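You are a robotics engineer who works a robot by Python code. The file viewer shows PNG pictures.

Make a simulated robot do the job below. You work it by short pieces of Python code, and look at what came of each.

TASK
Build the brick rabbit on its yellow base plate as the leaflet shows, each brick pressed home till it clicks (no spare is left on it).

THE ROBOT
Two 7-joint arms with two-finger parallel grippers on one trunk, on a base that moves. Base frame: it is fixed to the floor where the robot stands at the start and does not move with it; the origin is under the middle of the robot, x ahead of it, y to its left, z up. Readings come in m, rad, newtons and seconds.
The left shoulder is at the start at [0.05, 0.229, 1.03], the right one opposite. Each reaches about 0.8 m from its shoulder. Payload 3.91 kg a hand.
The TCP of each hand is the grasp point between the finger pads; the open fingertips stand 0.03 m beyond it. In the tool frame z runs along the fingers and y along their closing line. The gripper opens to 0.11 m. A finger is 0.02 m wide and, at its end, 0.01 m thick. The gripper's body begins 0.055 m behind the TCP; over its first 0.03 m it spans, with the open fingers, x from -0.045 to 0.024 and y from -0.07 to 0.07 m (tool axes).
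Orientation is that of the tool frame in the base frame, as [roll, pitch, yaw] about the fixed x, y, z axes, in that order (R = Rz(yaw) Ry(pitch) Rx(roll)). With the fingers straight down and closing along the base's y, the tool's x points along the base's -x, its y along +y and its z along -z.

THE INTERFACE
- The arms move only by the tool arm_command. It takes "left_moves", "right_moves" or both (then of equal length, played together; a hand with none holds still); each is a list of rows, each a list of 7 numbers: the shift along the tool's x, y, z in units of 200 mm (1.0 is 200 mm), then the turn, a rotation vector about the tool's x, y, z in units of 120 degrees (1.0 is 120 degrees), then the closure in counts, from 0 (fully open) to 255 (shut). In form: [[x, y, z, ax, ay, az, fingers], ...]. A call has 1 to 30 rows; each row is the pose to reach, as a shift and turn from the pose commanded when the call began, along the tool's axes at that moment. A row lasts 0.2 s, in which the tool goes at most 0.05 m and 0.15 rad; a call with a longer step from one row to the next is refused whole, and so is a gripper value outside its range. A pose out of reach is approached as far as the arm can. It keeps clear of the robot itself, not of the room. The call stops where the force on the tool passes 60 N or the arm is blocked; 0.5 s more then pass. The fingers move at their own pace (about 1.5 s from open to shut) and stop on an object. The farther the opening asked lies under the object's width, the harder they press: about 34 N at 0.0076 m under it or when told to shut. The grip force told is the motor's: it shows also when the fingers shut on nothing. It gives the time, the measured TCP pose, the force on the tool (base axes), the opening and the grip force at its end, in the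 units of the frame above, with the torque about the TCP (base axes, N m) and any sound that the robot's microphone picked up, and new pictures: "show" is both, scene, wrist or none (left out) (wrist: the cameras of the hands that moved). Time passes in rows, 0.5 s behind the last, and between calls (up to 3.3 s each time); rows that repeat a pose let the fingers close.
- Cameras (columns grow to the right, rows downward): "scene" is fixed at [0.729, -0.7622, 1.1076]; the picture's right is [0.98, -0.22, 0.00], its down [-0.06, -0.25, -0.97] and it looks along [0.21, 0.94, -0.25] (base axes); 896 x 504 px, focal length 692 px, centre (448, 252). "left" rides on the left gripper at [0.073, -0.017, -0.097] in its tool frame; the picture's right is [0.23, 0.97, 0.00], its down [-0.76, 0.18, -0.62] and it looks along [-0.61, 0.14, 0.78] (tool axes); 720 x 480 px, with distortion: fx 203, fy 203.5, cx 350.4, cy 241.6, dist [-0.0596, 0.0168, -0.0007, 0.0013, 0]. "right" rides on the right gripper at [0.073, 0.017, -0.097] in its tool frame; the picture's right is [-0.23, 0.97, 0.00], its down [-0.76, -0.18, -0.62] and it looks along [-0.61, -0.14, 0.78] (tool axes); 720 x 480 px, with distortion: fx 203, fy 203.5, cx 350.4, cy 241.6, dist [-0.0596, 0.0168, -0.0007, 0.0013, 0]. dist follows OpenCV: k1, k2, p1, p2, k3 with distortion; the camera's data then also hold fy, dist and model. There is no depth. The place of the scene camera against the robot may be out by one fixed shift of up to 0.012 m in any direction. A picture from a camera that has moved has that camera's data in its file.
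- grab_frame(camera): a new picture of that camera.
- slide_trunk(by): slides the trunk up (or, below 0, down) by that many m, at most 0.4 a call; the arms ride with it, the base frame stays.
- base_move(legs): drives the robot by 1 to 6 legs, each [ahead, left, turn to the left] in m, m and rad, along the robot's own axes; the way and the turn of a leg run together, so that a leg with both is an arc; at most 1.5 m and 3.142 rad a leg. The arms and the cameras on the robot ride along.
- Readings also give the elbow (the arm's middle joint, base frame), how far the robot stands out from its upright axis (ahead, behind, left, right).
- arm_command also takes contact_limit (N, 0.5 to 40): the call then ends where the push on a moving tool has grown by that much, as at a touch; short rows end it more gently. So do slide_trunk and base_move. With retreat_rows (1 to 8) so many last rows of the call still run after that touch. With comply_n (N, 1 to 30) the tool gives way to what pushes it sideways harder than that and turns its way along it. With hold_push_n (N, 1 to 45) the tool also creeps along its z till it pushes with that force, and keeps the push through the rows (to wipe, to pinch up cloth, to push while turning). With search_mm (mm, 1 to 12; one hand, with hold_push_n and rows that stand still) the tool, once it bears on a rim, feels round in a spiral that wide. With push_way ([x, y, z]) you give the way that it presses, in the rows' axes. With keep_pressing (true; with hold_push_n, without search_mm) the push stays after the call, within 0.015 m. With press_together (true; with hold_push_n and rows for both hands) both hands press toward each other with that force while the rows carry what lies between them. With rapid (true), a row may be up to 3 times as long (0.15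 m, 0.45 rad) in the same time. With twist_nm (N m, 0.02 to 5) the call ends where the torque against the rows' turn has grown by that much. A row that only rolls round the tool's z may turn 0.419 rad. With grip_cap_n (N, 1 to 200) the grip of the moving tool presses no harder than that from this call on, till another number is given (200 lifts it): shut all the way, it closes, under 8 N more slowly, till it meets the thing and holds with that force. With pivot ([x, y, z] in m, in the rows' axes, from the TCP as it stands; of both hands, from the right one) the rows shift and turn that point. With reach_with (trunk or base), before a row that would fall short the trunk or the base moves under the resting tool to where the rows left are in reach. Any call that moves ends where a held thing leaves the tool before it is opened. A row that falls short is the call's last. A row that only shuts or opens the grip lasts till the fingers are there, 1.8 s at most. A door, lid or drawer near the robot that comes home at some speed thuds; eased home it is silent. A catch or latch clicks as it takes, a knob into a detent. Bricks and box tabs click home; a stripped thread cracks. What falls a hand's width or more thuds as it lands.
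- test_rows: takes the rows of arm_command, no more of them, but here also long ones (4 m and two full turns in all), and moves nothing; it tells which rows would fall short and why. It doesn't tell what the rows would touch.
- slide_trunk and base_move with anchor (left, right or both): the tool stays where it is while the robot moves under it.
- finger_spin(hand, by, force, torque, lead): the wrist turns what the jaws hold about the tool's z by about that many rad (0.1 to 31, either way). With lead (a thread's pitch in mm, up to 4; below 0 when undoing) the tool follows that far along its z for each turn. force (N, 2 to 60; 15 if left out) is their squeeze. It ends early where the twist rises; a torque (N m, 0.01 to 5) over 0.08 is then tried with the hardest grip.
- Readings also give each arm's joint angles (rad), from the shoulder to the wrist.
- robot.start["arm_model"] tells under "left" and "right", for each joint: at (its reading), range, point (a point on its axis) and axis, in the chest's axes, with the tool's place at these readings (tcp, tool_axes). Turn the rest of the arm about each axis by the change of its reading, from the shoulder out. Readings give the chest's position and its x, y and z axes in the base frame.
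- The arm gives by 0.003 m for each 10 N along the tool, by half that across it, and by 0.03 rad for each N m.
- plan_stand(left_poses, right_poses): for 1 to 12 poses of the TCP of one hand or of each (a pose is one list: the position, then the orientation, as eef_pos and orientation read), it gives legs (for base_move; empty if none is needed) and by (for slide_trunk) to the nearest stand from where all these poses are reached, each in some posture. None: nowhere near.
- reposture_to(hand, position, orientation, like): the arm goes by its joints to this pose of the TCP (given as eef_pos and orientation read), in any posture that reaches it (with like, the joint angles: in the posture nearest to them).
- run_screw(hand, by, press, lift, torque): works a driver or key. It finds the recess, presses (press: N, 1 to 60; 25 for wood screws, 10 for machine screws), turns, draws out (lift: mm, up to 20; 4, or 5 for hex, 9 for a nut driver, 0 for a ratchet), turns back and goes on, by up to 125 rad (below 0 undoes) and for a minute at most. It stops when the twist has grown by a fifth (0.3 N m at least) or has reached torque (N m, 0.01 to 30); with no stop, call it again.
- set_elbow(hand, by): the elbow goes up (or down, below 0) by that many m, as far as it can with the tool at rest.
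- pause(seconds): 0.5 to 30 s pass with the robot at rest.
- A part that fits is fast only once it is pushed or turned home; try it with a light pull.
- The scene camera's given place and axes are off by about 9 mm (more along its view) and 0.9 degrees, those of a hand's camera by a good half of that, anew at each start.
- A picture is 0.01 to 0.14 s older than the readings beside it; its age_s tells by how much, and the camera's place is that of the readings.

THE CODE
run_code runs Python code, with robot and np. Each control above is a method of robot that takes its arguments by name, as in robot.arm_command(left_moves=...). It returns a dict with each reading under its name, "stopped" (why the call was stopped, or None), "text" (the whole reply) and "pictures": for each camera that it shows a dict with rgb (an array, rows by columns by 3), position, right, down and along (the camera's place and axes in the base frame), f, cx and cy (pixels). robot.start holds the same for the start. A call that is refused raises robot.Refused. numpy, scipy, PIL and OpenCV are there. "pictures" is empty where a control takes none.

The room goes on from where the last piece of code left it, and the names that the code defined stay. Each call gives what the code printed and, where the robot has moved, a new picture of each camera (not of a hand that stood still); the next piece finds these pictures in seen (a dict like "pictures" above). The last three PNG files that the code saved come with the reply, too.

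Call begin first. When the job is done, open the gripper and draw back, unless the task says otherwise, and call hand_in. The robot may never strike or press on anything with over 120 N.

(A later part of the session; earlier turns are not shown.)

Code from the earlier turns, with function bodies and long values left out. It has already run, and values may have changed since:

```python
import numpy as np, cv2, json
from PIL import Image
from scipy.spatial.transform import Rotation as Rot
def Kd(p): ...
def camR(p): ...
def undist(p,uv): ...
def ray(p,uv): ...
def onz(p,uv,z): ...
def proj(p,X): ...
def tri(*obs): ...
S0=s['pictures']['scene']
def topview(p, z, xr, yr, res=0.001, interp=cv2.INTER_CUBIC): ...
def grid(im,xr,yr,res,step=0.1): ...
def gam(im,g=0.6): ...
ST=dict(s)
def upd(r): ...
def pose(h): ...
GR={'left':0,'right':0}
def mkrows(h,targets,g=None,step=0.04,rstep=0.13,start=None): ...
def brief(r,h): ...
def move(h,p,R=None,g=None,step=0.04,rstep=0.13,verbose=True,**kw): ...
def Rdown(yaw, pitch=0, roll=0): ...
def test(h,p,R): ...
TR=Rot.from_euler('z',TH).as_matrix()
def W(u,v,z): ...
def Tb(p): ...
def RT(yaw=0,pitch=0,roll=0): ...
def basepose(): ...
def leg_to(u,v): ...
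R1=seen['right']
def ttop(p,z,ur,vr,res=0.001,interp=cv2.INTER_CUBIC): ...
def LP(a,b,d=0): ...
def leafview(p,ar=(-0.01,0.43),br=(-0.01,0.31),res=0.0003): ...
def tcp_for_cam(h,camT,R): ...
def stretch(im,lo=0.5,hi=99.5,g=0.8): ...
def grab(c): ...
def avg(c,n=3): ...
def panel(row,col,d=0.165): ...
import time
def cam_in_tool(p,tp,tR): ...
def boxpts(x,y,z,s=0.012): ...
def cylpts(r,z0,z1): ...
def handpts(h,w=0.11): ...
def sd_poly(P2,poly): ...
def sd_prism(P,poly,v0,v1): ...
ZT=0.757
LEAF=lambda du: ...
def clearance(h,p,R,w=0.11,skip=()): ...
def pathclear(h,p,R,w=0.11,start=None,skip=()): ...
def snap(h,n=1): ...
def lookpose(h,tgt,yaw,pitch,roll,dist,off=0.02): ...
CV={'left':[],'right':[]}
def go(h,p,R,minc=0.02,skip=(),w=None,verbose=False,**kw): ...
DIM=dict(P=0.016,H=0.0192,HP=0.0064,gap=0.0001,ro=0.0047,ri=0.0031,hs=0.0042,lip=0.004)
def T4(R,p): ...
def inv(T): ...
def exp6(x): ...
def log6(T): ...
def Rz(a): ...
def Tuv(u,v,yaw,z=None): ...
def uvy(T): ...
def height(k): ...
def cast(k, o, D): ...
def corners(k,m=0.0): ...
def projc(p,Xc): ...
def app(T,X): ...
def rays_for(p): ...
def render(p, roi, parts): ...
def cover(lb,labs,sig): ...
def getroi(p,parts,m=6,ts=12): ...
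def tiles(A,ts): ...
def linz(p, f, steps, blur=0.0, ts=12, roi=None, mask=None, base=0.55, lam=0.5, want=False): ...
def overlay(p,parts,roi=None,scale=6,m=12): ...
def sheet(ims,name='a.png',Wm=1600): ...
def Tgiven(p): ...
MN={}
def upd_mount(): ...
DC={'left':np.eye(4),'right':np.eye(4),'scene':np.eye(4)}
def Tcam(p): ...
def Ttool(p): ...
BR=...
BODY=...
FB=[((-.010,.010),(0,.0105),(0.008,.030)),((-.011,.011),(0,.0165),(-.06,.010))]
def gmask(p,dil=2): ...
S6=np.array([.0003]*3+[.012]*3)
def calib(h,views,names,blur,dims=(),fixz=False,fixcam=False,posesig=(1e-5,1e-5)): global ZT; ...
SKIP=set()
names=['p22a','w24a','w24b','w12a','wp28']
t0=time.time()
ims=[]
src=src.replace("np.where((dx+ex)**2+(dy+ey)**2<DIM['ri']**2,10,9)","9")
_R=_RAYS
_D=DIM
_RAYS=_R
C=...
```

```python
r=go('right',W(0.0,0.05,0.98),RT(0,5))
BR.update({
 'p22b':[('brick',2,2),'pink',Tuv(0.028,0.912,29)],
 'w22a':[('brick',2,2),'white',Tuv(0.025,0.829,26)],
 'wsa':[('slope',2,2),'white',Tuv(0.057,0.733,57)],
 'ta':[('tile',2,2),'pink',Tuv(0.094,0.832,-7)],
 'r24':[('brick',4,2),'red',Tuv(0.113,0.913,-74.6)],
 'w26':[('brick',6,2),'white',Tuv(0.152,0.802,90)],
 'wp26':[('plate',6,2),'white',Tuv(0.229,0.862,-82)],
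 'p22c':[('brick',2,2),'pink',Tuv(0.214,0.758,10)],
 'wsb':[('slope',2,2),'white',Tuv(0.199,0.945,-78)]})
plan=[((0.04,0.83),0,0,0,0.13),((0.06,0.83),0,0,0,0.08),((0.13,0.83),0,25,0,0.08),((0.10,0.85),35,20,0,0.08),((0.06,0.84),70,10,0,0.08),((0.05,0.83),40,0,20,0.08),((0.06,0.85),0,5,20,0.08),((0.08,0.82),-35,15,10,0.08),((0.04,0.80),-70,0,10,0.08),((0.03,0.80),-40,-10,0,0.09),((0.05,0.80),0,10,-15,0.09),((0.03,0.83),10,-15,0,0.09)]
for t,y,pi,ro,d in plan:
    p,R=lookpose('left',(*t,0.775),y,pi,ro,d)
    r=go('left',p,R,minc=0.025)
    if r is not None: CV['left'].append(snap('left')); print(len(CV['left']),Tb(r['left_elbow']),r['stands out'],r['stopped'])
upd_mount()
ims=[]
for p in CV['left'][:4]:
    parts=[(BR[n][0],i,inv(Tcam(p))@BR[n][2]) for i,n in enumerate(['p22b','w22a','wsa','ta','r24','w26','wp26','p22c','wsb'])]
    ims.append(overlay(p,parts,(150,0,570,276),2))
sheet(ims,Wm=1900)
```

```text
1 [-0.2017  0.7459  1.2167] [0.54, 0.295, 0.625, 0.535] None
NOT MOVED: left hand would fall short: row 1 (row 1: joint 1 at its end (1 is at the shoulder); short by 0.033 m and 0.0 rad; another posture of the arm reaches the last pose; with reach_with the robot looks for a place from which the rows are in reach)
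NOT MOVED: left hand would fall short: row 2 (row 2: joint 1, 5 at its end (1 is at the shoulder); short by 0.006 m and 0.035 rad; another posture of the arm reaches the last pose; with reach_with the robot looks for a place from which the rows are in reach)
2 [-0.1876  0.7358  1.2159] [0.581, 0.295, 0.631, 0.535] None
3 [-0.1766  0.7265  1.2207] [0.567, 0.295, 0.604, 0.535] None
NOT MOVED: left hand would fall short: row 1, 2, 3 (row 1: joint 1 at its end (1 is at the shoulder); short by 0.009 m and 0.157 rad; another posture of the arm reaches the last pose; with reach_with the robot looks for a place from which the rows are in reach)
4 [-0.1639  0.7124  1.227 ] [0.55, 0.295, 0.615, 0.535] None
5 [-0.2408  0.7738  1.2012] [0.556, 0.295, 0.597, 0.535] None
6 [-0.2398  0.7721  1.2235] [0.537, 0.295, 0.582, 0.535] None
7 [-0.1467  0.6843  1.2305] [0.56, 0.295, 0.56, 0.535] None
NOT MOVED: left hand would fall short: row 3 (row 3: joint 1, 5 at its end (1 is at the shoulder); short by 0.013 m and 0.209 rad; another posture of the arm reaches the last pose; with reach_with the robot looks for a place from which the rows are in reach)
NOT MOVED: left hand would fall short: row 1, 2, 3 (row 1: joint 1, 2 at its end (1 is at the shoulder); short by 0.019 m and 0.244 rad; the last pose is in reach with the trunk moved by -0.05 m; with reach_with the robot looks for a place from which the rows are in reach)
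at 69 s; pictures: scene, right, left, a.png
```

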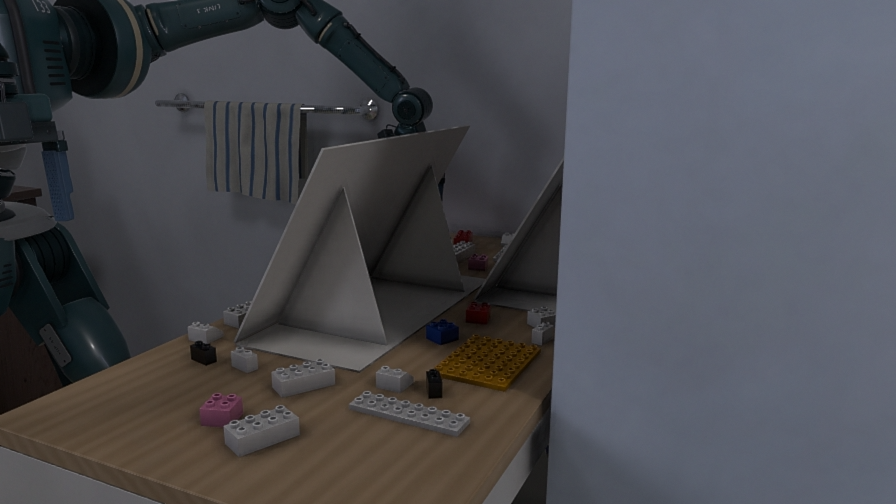

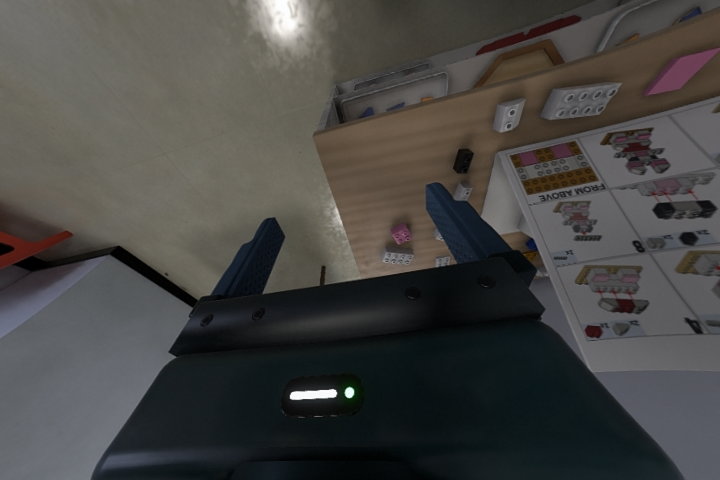

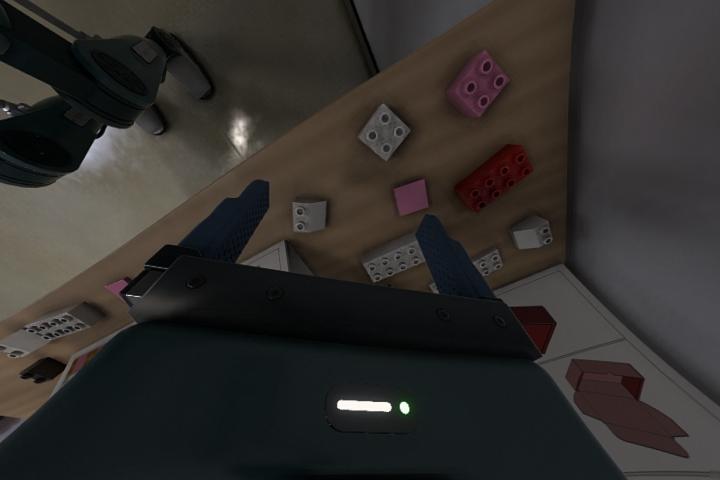

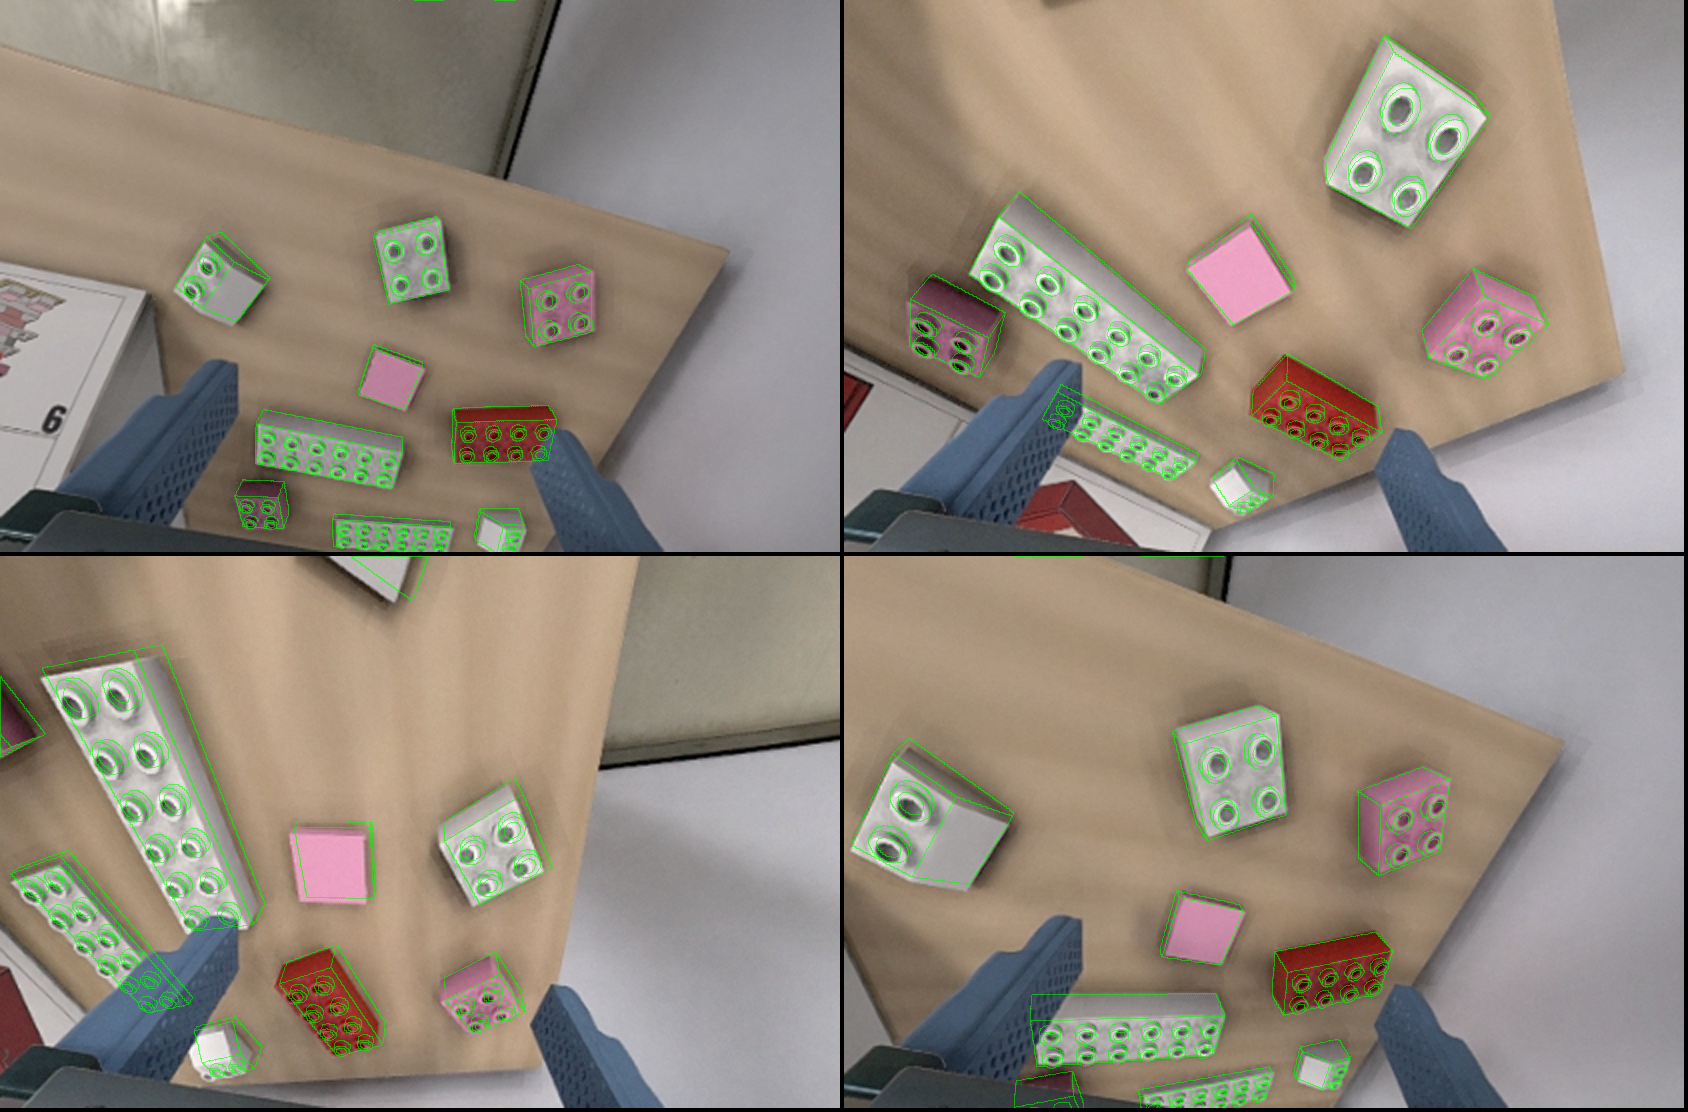

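```python
def Tgiven(p):
    T=T4(camR(p),p['position'])
    if 'tool' in p:
        T2=T4(p['tool'][1],p['tool'][0])@MN[p['h']]; T=T@exp6(0.5*log6(inv(T)@T2))
    return T
def Tcam(p): return Tgiven(p)@DC[p['h']]@p.get('E',np.eye(4))
DIM.update(H=0.0192,HP=0.0064,gap=0.0001)
namesL=['p22b','w22a','wsa','ta','r24','w26','wp26','p22c']
for bl in (2.5,2,1.5,1,1,0.5,0,0):
    C=calib('left',CV['left'],namesL,bl,dims=() if bl>0 else ('ro','ri','hs','H','HP','gap','lip'),posesig=(0.0005,0.0015))
print(np.sqrt(np.diag(C))[:7]*1000)
for p in CV['left']: e=log6(p['E']);print(e[:3]*1000,np.degrees(e[3:]))
ims=[]
for p in CV['left'][1:5]:
    for nm in ('wsa','ta','w22a','r24'):
        k,c,T=BR[nm][:3]; ims.append(overlay(p,[(k,0,inv(Tcam(p))@T)],scale=4,m=4))
sheet(ims)
```

```text
blur 2.5 cost 1.98 n 44 DC mm [ 0.5917  0.7248 -1.2497] deg [ 0.0081 -0.1546  0.1243] ZT 0.7597 step 1.25 {}
blur 2 cost 2.17 n 44 DC mm [ 1.0378  1.4944 -2.3563] deg [ 0.069  -0.1964  0.1332] ZT 0.7603 step 1.11 {}
blur 1.5 cost 2.48 n 44 DC mm [ 1.1375  2.6247 -3.3543] deg [ 0.1645 -0.175   0.0864] ZT 0.7611 step 1.13 {}
blur 1 cost 2.83 n 44 DC mm [ 1.4079  3.1425 -3.6891] deg [ 0.1918 -0.2731  0.2809] ZT 0.7613 step 0.52 {}
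blur 1 cost 2.61 n 43 DC mm [ 1.7331  3.2167 -3.453 ] deg [ 0.1928 -0.4075  0.4676] ZT 0.7610 step 0.33 {}
blur 0.5 cost 3.34 n 43 DC mm [ 1.9943  3.206  -3.0297] deg [ 0.2004 -0.4622  0.6257] ZT 0.7607 step 0.42 {}
blur 0 cost 3.72 n 43 DC mm [ 2.1083  3.2129 -2.8636] deg [ 0.1797 -0.4574  0.6776] ZT 0.7608 step 0.17 {'ro': np.float64(4.69), 'ri': np.float64(2.93), 'hs': np.float64(4.41), 'H': np.float64(19.1), 'HP': np.float64(6.37), 'gap': np.float64(0.13), 'lip': np.float64(4.48)}
blur 0 cost 3.66 n 43 DC mm [ 2.1997  3.1093 -2.5773] deg [ 0.1584 -0.4468  0.7135] ZT 0.7607 step 0.29 {'ro': np.float64(4.67), 'ri': np.float64(2.93), 'hs': np.float64(4.4), 'H': np.float64(19.02), 'HP': np.float64(6.3), 'gap': np.float64(0.14), 'lip': np.float64(4.97)}
[0.3013 0.7232 0.7841 0.6167 1.9044 1.8752 1.0175]
[ 0.3466 -0.1564  1.0826] [ 0.2734 -0.0538  0.0512]
[-0.4809 -0.2216  0.364 ] [0.0427 0.0874 0.0958]
[ 0.0999 -0.1824 -0.1656] [0.0056 0.2465 0.242 ]
[ 0.2079 -0.6976  0.2783] [-0.1425 -0.0387  0.036 ]
[-0.0012 -0.364   0.0999] [-0.3161 -0.1167 -0.0197]
[-0.0836  1.6885 -1.8168] [ 0.1576 -0.0383 -0.426 ]
[-0.0889 -0.043   0.1373] [-0.0187 -0.093   0.0317]
at 69 s; pictures: a.png
```

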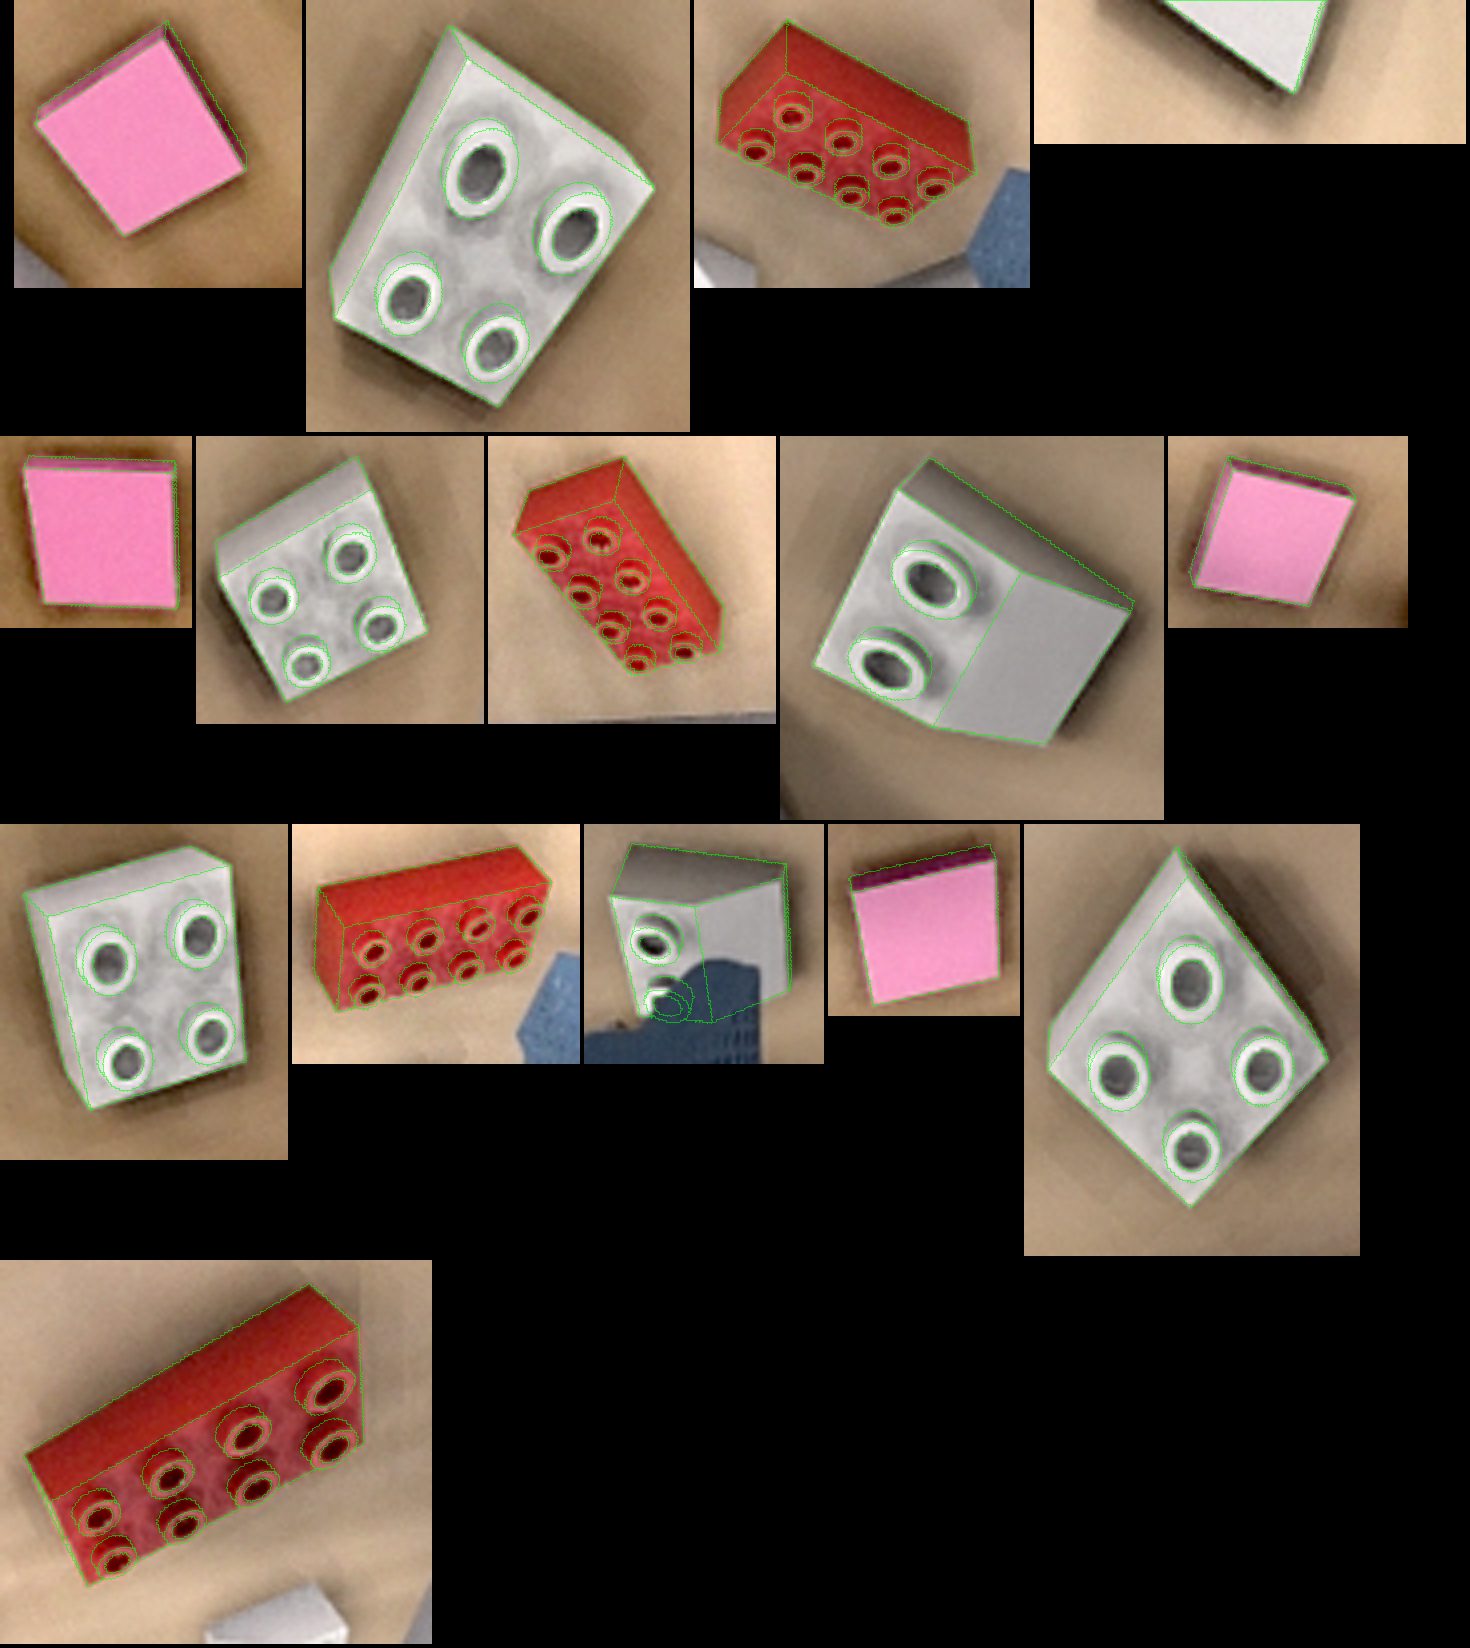

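```python
for bl in (0,0,0,0):
    C=calib('left',CV['left'],namesL,bl,dims=('lip',),posesig=(0.0006,0.002))
def rel(h,d,g=None,n=None,rv=(0,0,0),world=True,hold=0,**kw):
    # relative move; d in table axes (world=True) or tool axes
    if g is not None: GR[h]=g
    p,R=pose(h); d=np.array(d,float); rv=np.array(rv,float)
    if world: d=R.T@TR@d; rv=R.T@TR@rv
    if n is None: n=int(max(1,np.ceil(np.linalg.norm(d)/0.03),np.ceil(np.linalg.norm(rv)/0.12)))
    rows=[[*map(float,d*i/n/0.2),*map(float,rv*i/n/(2*np.pi/3)),GR[h]] for i in range(1,n+1)]
    rows+=[rows[-1]]*hold
    return upd(robot.arm_command(**{h+'_moves':rows},**kw))
def grip(h,g,**kw):
    GR[h]=g; return upd(robot.arm_command(**{h+'_moves':[[0,0,0,0,0,0,g]]},**kw))
r=go('right',W(0.08,0.08,0.85),RT(0,0)); r=grip('right',200); brief(r,'right')
r=go('right',W(0.08,0.08,0.80),RT(0,0),minc=0.005); brief(r,'right')
r=rel('right',(0,0,-0.016),n=16,contact_limit=3); brief(r,'right'); print(r['text'][:900])
p=snap('right'); print(Tb(Ttool(p)[:3,3]),ST['right_mean force'])
r=rel('right',(0,0,0.03)); brief(r,'right')
```

```text
blur 0 cost 3.63 n 43 DC mm [ 2.2651  3.0789 -2.3163] deg [ 0.1583 -0.4162  0.7203] ZT 0.7605 step 0.26 {'lip': np.float64(5.37)}
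blur 0 cost 3.60 n 44 DC mm [ 2.3418  2.9461 -2.0235] deg [ 0.151  -0.3932  0.7242] ZT 0.7603 step 0.29 {'lip': np.float64(5.64)}
blur 0 cost 3.55 n 44 DC mm [ 2.3412  2.823  -1.8304] deg [ 0.1367 -0.3559  0.7094] ZT 0.7602 step 0.19 {'lip': np.float64(5.9)}
blur 0 cost 3.51 n 44 DC mm [ 2.2508  2.7412 -1.7878] deg [ 0.1145 -0.3047  0.674 ] ZT 0.7602 step 0.09 {'lip': np.float64(6.09)}
right t 71.6 pos [0.5256, -0.0288, 0.8504] ori [-3.137, -0.005, 2.476] F [-0.4, 0.7, -0.8] T [-0.01, -0.02, 0.02] w 0.0235 gf 0.1 stop None
right t 72.4 pos [0.5242, -0.028, 0.8004] ori [-3.141, 0.005, 2.466] F [0.1, -0.4, 0.3] T [0.0, 0.02, 0.0] w 0.0235 gf 0.1 stop None
right t 75.5 pos [0.5233, -0.028, 0.7891] ori [-3.141, 0.005, 2.466] F [0.3, 0.4, 0.0] T [0.03, 0.02, 0.01] w 0.0235 gf 0.1 stop stopped in row 13 (right hand): the force on the tool changed by as much as was asked; the commanded pose now lies on the row's line, as far along as the tool got
time_s: 75.5
left_eef_pos: [0.9398, 0.5311, 0.8606]
left_orientation: [3.137, -0.176, 1.77]
left_ft_force: [0.9, 0.2, -0.1]
left_torque: [-0.01, -0.02, -0.03]
left_grip_width: 0.1103
left_grasp_force: 0.0
left_joint angles: [-1.154, 2.517, 0.089, 1.124, 2.525, -0.956, -0.846]
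left_elbow: [0.7264, 0.5891, 1.2304]
right_eef_pos: [0.5233, -0.028, 0.7891]
right_orientation: [-3.141, 0.005, 2.466]
right_ft_force: [0.3, 0.4, 0.0]
right_torque: [0.03, 0.02, 0.01]
right_grip_width: 0.0235
right_grasp_force: 0.1
right_joint angles: [1.333, 0.616, -1.747, 1.403, -1.723, 1.23, -2.306]
right_elbow: [0.241, -0.0538, 1.0827]
right joints allow a turn about the tool's z of: [5.411, -0.698]
trunk travel left (down, up): [-0.368, 0.135]
robot x, y, heading: [0.2475, 0.4446, -0.665]
stands out: [0.56, 0.295, 0.56, 0.46]
chest position: [0.2449, 0.4443, 1.1487]
chest axes: [[0.7844, -0.6202, 0.0001], [0.62
[0.0783 0.0802 0.7898] [-0.26, -0.23, 0.36]
right t 76.7 pos [0.523, -0.0293, 0.8196] ori [3.141, 0.007, 2.466] F [-0.2, 0.4, 0.7] T [-0.03, -0.02, -0.01] w 0.0235 gf 0.0 stop None
at 77 s; pictures: scene, right
```

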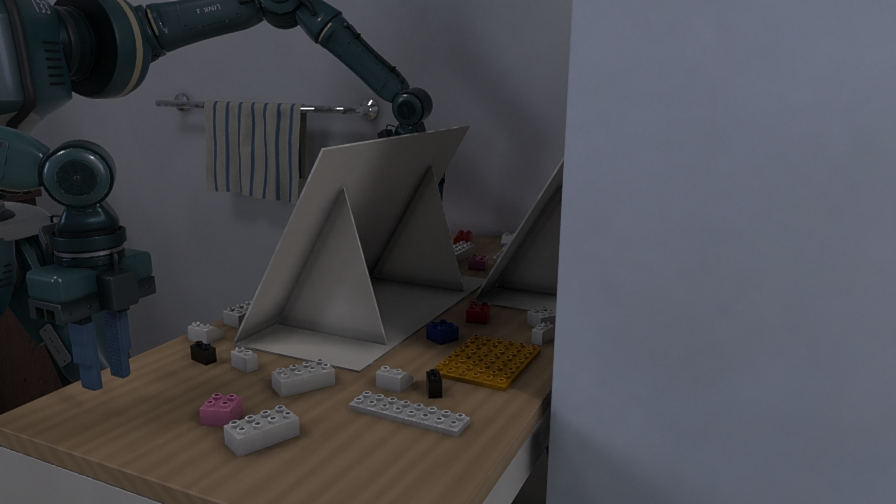

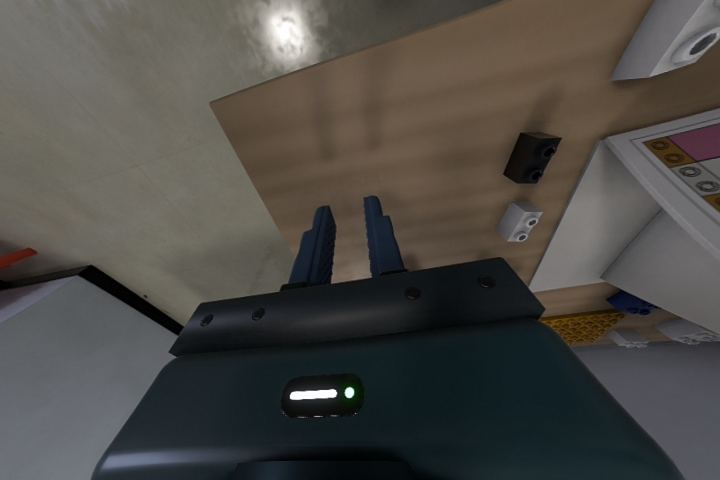

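```python
ZT=0.760; DIM.update(H=0.0192,HP=0.0064,gap=0.0001,lip=0.0064,ro=0.0047,ri=0.00293,hs=0.0044)
for nm in BR: BR[nm][2][2,3]=ZT
DC['right'][:3,3]+=MN['right'][:3,:3].T@np.array([0,0,-0.0014])
for bl in (1,0.5,0,0,0): C=calib('right',CV['right'],names,bl,fixz=True,posesig=(0.0006,0.002))
for bl in (0,0): C=calib('left',CV['left'],namesL,bl,fixz=True,posesig=(0.0006,0.002))
def fingerov(p,roi,scale=6):
    x0,y0,x1,y1=roi;im=cv2.resize(stretch(p['rgb'][y0:y1,x0:x1],0,100,0.6),None,fx=scale,fy=scale,interpolation=cv2.INTER_CUBIC)
    Tct=inv(MN[p['h']]@DC[p['h']]);w=p['w']
    for sg in(1,-1):
        for x,y,z in FB:
            P=boxpts(x,tuple(sorted((sg*(w/2+y[0]),sg*(w/2+y[1])))),z,0.02)
            uv=(projc(p,app(Tct,P))+0.5-[x0,y0])*scale
            cv2.polylines(im,[cv2.convexHull((uv*16).astype(np.int32))],True,(0,255,0),1,cv2.LINE_AA,4)
    return im
pr=snap('right');pl=snap('left')
sheet([fingerov(pr,(270,180,420,300)),fingerov(CV['right'][0],(200,170,540,310),4),fingerov(pl,(160,170,510,310),4)])
print(MN['right']@DC['right'],MN['left']@DC['left'])
```

```text
blur 1 cost 4.66 n 23 DC mm [ 1.184   1.8781 -6.8198] deg [ 0.0152 -0.1451  0.1017] ZT 0.7600 step 0.27 {}
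blur 0.5 cost 5.14 n 23 DC mm [ 1.2344  1.7567 -6.6615] deg [-0.0387 -0.1241  0.0891] ZT 0.7600 step 0.16 {}
blur 0 cost 5.44 n 23 DC mm [ 1.284   1.6795 -6.5773] deg [-0.0728 -0.1129  0.0993] ZT 0.7600 step 0.08 {}
blur 0 cost 5.39 n 23 DC mm [ 1.2594  1.6547 -6.5651] deg [-0.0808 -0.1029  0.1002] ZT 0.7600 step 0.02 {}
blur 0 cost 5.36 n 23 DC mm [ 1.2737  1.6507 -6.5417] deg [-0.0861 -0.1108  0.1035] ZT 0.7600 step 0.02 {}
blur 0 cost 3.49 n 44 DC mm [ 2.0886  2.6674 -1.7954] deg [ 0.0922 -0.2383  0.6283] ZT 0.7600 step 0.16 {}
blur 0 cost 3.46 n 44 DC mm [ 1.9516  2.5778 -1.8486] deg [ 0.068  -0.1839  0.5848] ZT 0.7600 step 0.14 {}
[[-0.2294 -0.7611 -0.6068  0.075 ]
 [ 0.9733 -0.1786 -0.1439  0.0184]
 [ 0.0012 -0.6236  0.7818 -0.1028]
 [ 0.      0.      0.      1.    ]] [[ 0.2176 -0.7644 -0.607   0.0723]
 [ 0.976   0.1678  0.1386 -0.0156]
 [-0.004  -0.6226  0.7826 -0.0999]
 [ 0.      0.      0.      1.    ]]
at 78 s; pictures: scene, a.png
```

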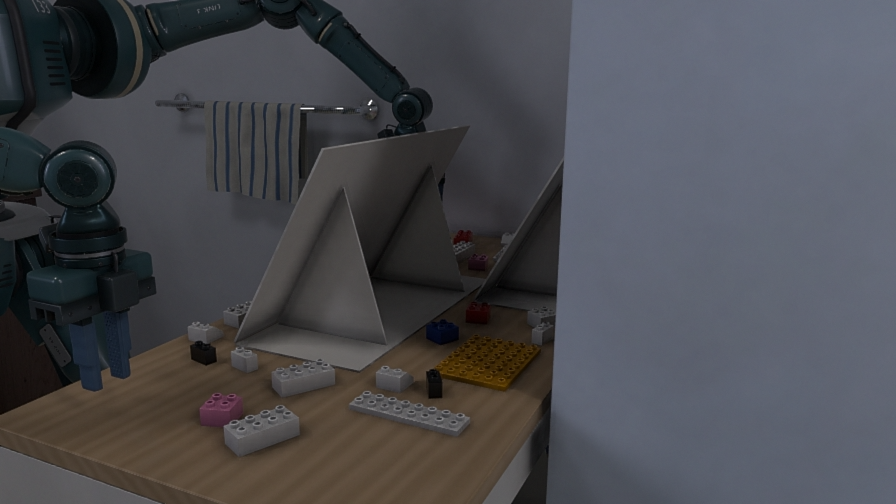

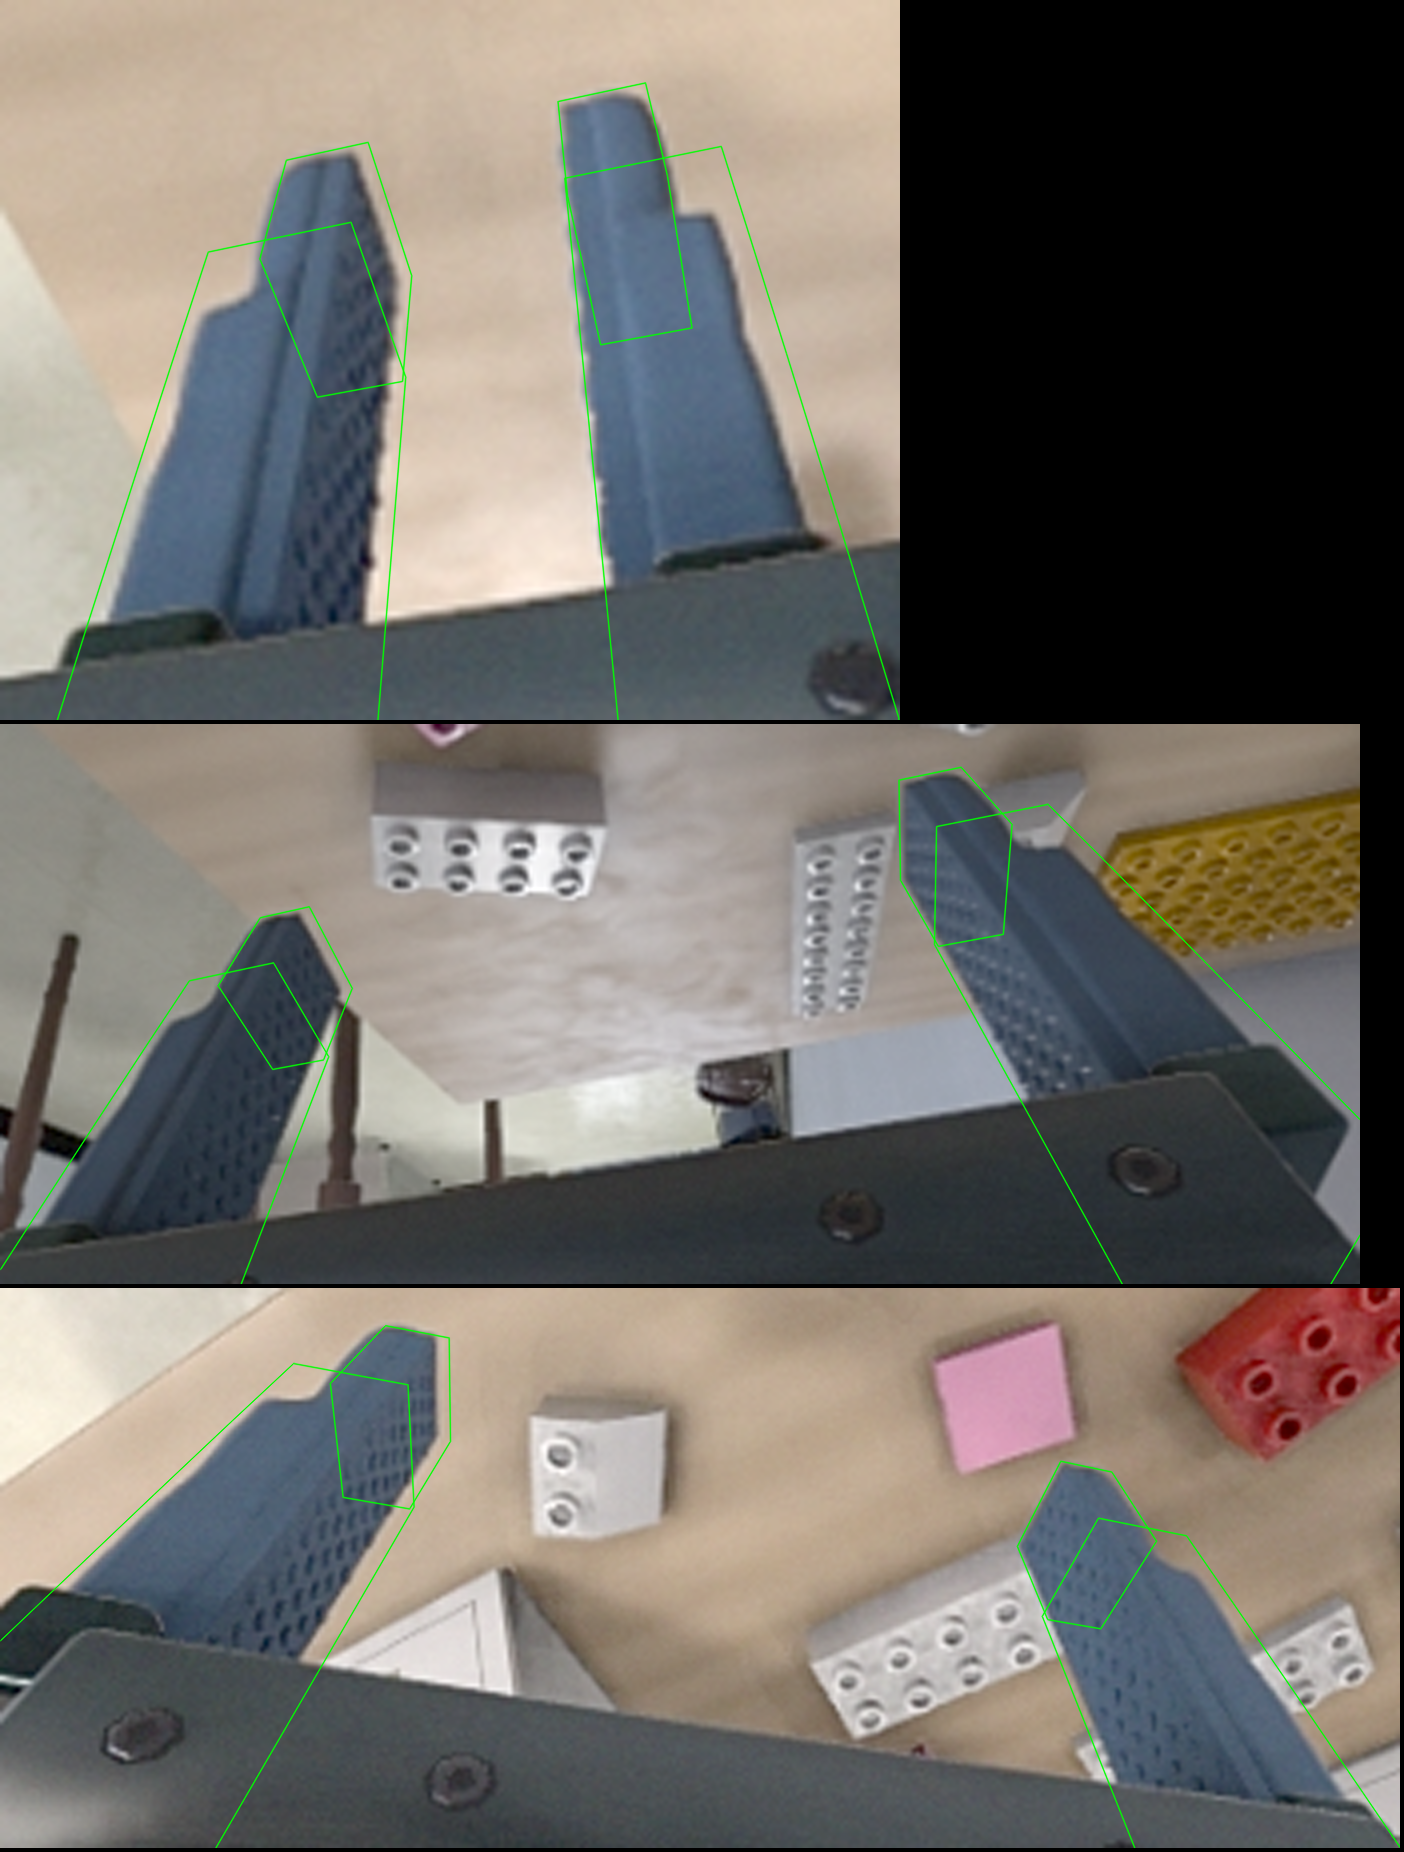

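```python
FB=[((-.010,.010),(0,.011),(-0.002,.030)),((-.011,.011),(0,.0165),(-.06,.001))]
def fitpose(views,parts,T,blurs=(2,1.5,1,0.5,0,0),sig=(.01,.01,1e-6,1e-6,1e-6,.2),others=(),prior=None,dil=2,verbose=False):
    # parts: list of (k,grp,T_local); T: pose in world; others: fixed (k,grp,Tworld)
    sig=np.array(sig,float);free=[i for i in range(6) if sig[i]>2e-6];T0=T if prior is None else prior
    ms=[gmask(p,dil) for p in views]
    for bl in blurs:
        Hs=np.diag(1/sig[free]**2);gs=-log6(inv(T0)@T)[free]/sig[free]**2;cs=[]
        for p,m in zip(views,ms):
            Ci=inv(Tcam(p));oth=[(k,g,Ci@To) for k,g,To in others]
            def f(x):
                y=np.zeros(6);y[free]=x;M=Ci@T@exp6(y);return [(k,g,M@Tl) for k,g,Tl in parts]+oth
            roi=getroi(p,f(np.zeros(len(free)))[:len(parts)],6+2*bl)
            if roi is None: continue
            sc=max(1,np.linalg.norm((Ci@T)[:3,3])/p['f']*1300)
            H_,g_,c,cnt=linz(p,f,S6[free]*sc,bl,mask=m,roi=roi);Hs+=H_;gs+=g_;cs.append(c)
        y=np.zeros(6);y[free]=np.linalg.solve(Hs,gs);T=T@exp6(y)
        if verbose: print(bl,np.round(cs,2),y[:3]*1000,np.degrees(y[3:]))
    return T
def fitbrick(nm,views,**kw):
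    k=BR[nm][0];BR[nm][2]=fitpose(views,[(k,0,np.eye(4))],BR[nm][2],**kw);return uvy(BR[nm][2])
def ovb(nm,p,scale=5,m=6):
    return overlay(p,[(BR[nm][0],0,inv(Tcam(p))@BR[nm][2])],scale=scale,m=m)
def scene(n=2):
    p=avg('scene',n);p['h']='scene';return p
print(fitbrick('k12a',CV['right'][2:4]+[pr]))
SC=dict(S0);SC['h']='scene'
BR.update({'plate':[('plate',8,6),'yellow',Tuv(0.378,0.365,90)],'wsc':[('slope',2,2),'white',Tuv(0.318,0.26,90)],'k12b':[('brick',2,1),'black',Tuv(0.365,0.262,-40)]})
print({n:uvy(BR[n][2]) for n in names})
def sceneov(p,nms,roi=(170,290,566,470),scale=4):
    return overlay(p,[(BR[n][0],i,inv(Tcam(p))@BR[n][2]) for i,n in enumerate(nms)],roi,scale)
kn=['p22a','w24a','w24b','w12a','k12a','wp28']
Tn=fitpose([SC],[(BR[n][0],i,inv(Tuv(0.25,0.15,0))@BR[n][2]) for i,n in enumerate(kn)],Tuv(0.25,0.15,0),blurs=(6,5,4,3,3,2,2,1,1,0.5,0,0),sig=(.02,.02,.02,.02,.02,.02),verbose=True)
DC['scene']=inv(Tgiven(SC))@Tuv(0.25,0.15,0)@inv(Tn)@Tgiven(SC);print(log6(DC['scene']))
sheet([sceneov(SC,kn+['plate','wsc','k12b'])])
```

```text
[  0.0766   0.2172 -11.4023   0.76  ]
{'p22a': array([ 0.2034,  0.1125, 18.3824,  0.76  ]), 'w24a': array([ 0.2671,  0.0994, 66.3793,  0.76  ]), 'w24b': array([ 0.2304,  0.2145, 58.3796,  0.76  ]), 'w12a': array([  0.1357,   0.2237, -14.1827,   0.76  ]), 'wp28': array([ 0.3719,  0.2047, -0.4417,  0.76  ])}
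6 [1.19] [ 2.0867 -0.8545  1.0326] [ 0.5333 -0.6336 -0.0242]
5 [1.34] [-0.1985  1.2343 -0.5088] [ 0.3404 -0.3459 -0.0853]
4 [1.58] [-0.6926  1.3467 -0.6492] [ 0.0371 -0.0437  0.0187]
3 [2.] [-0.3201  0.5095 -0.2   ] [-0.1247  0.123   0.0387]
3 [1.97] [-0.5003  0.6254 -0.3522] [-0.0814  0.1     0.0333]
2 [2.52] [-0.1581  0.3171 -0.1177] [-0.0722  0.0799 -0.0263]
2 [2.5] [-0.9314  1.222  -0.7358] [-0.0556  0.1208  0.0716]
1 [3.88] [-0.5681  1.1685 -0.5934] [-0.03    0.2435  0.1264]
1 [3.75] [-0.3082  0.8722 -0.4808] [-0.0962  0.2075  0.1916]
0.5 [5.17] [-0.0912  0.4647 -0.3514] [-0.0659  0.1931  0.1179]
0 [5.72] [-0.036   0.1186 -0.1947] [-0.1142  0.1422 -0.0058]
0 [5.46] [-0.0508  0.0637 -0.2255] [-0.1748  0.1491 -0.0421]
[-0.008  -0.0047 -0.0085 -0.004   0.0082 -0.0025]
at 78 s; pictures: a.png
```

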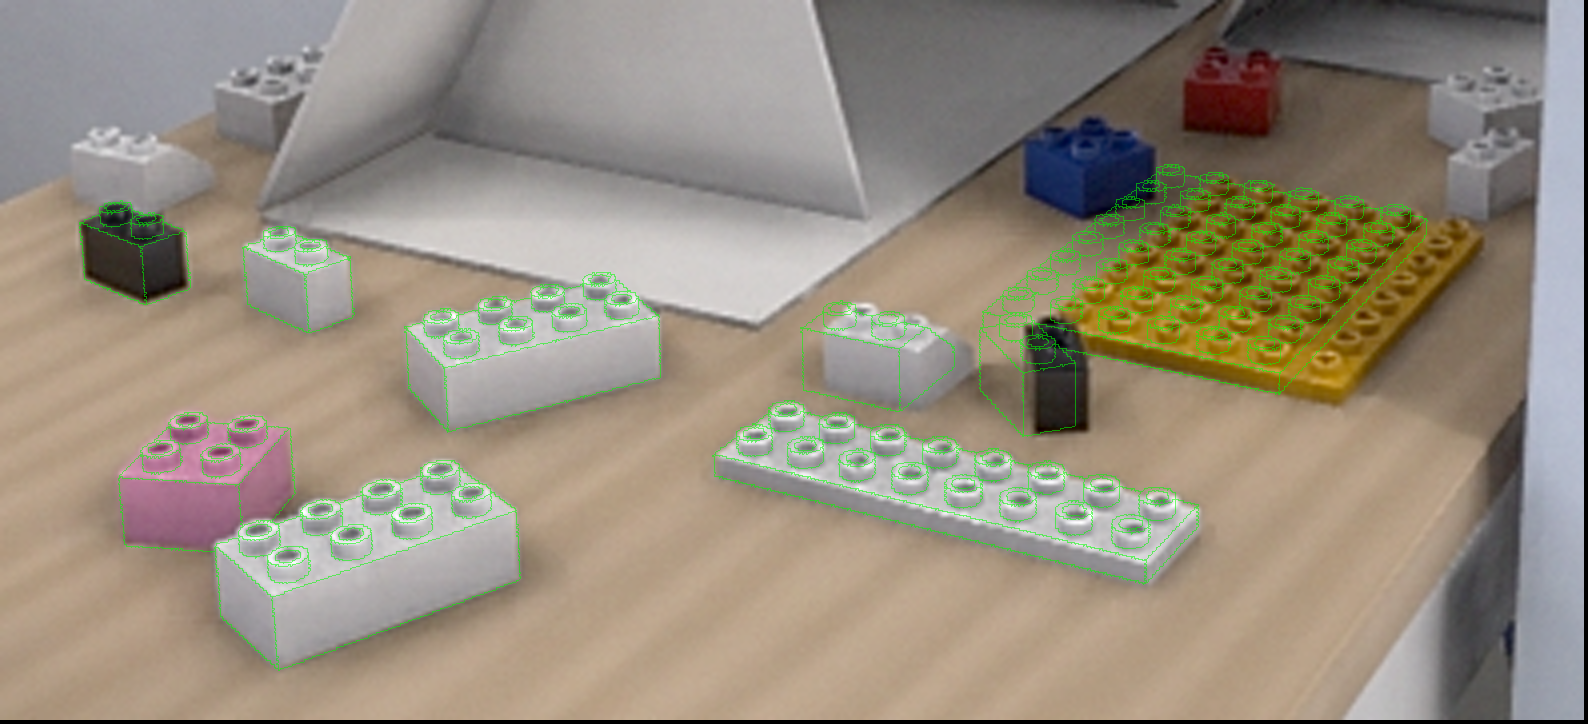

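```python
def corr(p):
    T=Tcam(p);q=dict(p);q.update(position=T[:3,3],right=T[:3,0],down=T[:3,1],along=T[:3,2]);return q
Sc=corr(SC)
def sp(x,y,z=None): return Tb(onz(Sc,((x+.5)/4-.5+170,(y+.5)/4-.5+290),ZT if z is None else z))[:2]
zs=ZT+0.0236
def frm(a,b,z=zs):
    a=sp(*a,z);b=sp(*b,z);return (a+b)/2,np.degrees(np.arctan2(*(b-a)[::-1]))
c,a=frm((1043,322),(1060,337)); print('k12b',c,a)
c,a=frm((1485,148),(1513,137)); BR['w12b']=[('brick',2,1),'white',Tuv(*c,a)]; print('w12b',c,a)
c,a=frm((1460,79),(1528,84)); BR['w22b']=[('brick',2,2),'white',Tuv(*c,a+45)]; print('w22b',c,a)
c,a=frm((1208,67),(1260,54)); BR['r22']=[('brick',2,2),'red',Tuv(*c,a+45)]; print('r22',c,a)
c,a=frm((1055,133),(1124,135)); BR['b22']=[('brick',2,2),'blue',Tuv(*c,a+45)]; print('b22',c,a)
c1=sp(1340,404);c2=sp(1484,242);print('plate',c1,c2)
BR['plate'][2]=Tuv(c1[0]-0.048,c1[1]+0.064,90)
BR['wsc'][2]=Tuv(0.325,0.266,90);BR['k12b'][2]=Tuv(0.375,0.266,-57)
BR['wsd']=[('slope',2,2),'white',Tuv(0.03,0.265,90)];BR['w24c']=[('brick',4,2),'white',Tuv(0.03,0.343,85)];BR['tb']=[('tile',2,2),'pink',Tuv(0.032,0.456,0)]
for n in ['plate','wsc','k12b','b22','r22','w12b','w22b','wsd']:
    print(n,fitbrick(n,[SC],blurs=(2,2,1.5,1,1,0.5,0,0)))
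print('leaf',sp(260,217),sp(757,327),sp(868,219),sp(430,130),sp(1222,42),'wall/table',sp(1523,398),sp(1298,715))
sheet([sceneov(SC,['plate','wsc','k12b','b22','r22','w12b','w22b','wsd','w24c'])])
print(tri((corr(SC),(568,100)),(corr({**R1,'h':'right'}),(413,250))))
```

```text
k12b [0.3714 0.2653] -37.870060412283834
w12b [0.44   0.4611] 69.19925463547226
w22b [0.42  0.518] 13.414233713775682
r22 [0.3287 0.4984] 61.957851384722304
b22 [0.3141 0.4085] 21.34499433935837
plate [0.4445 0.3023] [0.4451 0.4321]
plate [ 0.3984  0.3631 89.3753  0.76  ]
wsc [ 0.3248  0.2609 90.0245  0.76  ]
k12b [  0.373   0.265 -58.191   0.76 ]
b22 [ 0.3131  0.4105 63.1031  0.76  ]
r22 [  0.3276   0.5005 104.2479   0.76  ]
w12b [ 0.4374  0.465  74.6147  0.76  ]
w22b [ 0.416   0.5128 61.3395  0.76  ]
wsd [ 0.0245  0.2745 93.8912  0.76  ]
leaf [0.0742 0.2752] [0.268  0.2739] [0.2556 0.3615] [0.0727 0.3644] [0.2899 0.5789] wall/table [0.4902 0.3286] [0.492 0.15 ]
(array([ 0.9331, -0.1114,  0.9687]), [array([-63.3, 116.4]), array([ 9.9, 35.6])])
at 78 s; pictures: a.png
```

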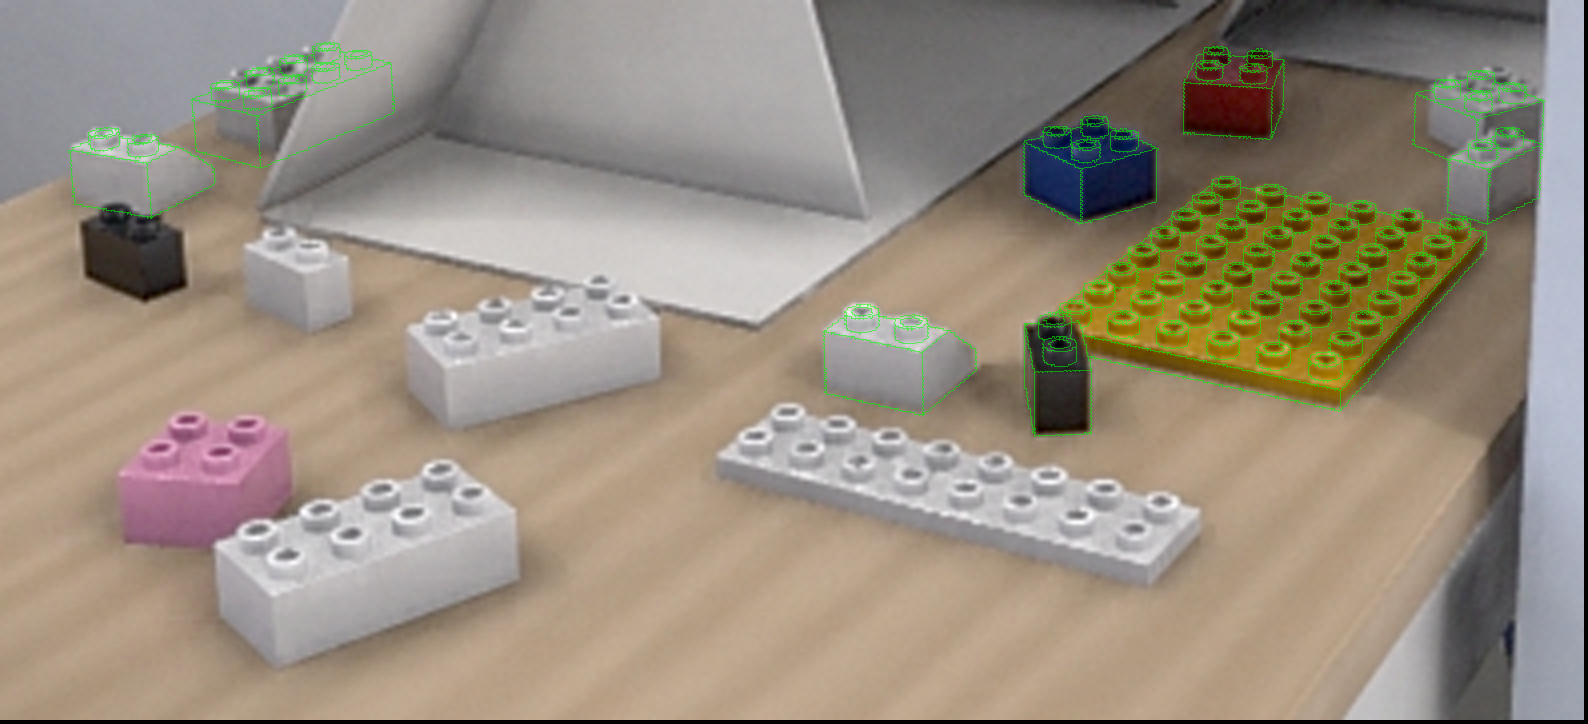

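```python
PLATE0=BR['plate'][2].copy()
v=ray(Sc,(130,365));o=Tb(Sc['position']);d=v@TR
for vv in (0.13,0.2,0.36,0.43): print('knee',o+d*(vv-o[1])/d[1])
def eul(R): return [float(x) for x in Rot.from_matrix(R).as_euler('xyz')]
def P6(p,R): return [*map(float,p),*eul(R)]
for h in('right','left'):
  for pit in (0,20):
    ps=[P6(W(0.42,0.52,0.795),RT(65,pit)),P6(W(0.33,0.5,0.795),RT(104,pit)),P6(W(0.398,0.365,0.792),RT(90,0))]
    r=robot.plan_stand(**{h+'_poses':ps}); print(h,pit,r['text'])
ur=(-1.2,1.6);vr=(-1.8,0.6)
Image.fromarray(grid(gam(ttop(R1,0.0,ur,vr,0.003)),ur,vr,0.003,0.2)).save('a.png')
Image.fromarray(grid(gam(ttop(CV['right'][5],0.0,ur,vr,0.003)),ur,vr,0.003,0.2)).save('b.png')
```

```text
knee [0.053  0.13   0.7843]
knee [-0.0354  0.2     0.7387]
knee [-0.2375  0.36    0.6344]
knee [-0.3259  0.43    0.5887]
right 0 legs: [[0.075, 0.225, 0.0], [0.0, 0.0, 1.047]]
by: -0.1
right 20 legs: [[0.075, 0.15, 0.0], [0.0, 0.0, 1.047]]
by: -0.2
left 0 legs: [[0.075, 0.075, 0.0], [0.0, 0.0, -1.047]]
by: -0.1
left 20 legs: [[0.075, 0.075, 0.0], [0.0, 0.0, -1.047]]
by: -0.1
at 78 s; pictures: scene, a.png, b.png
```

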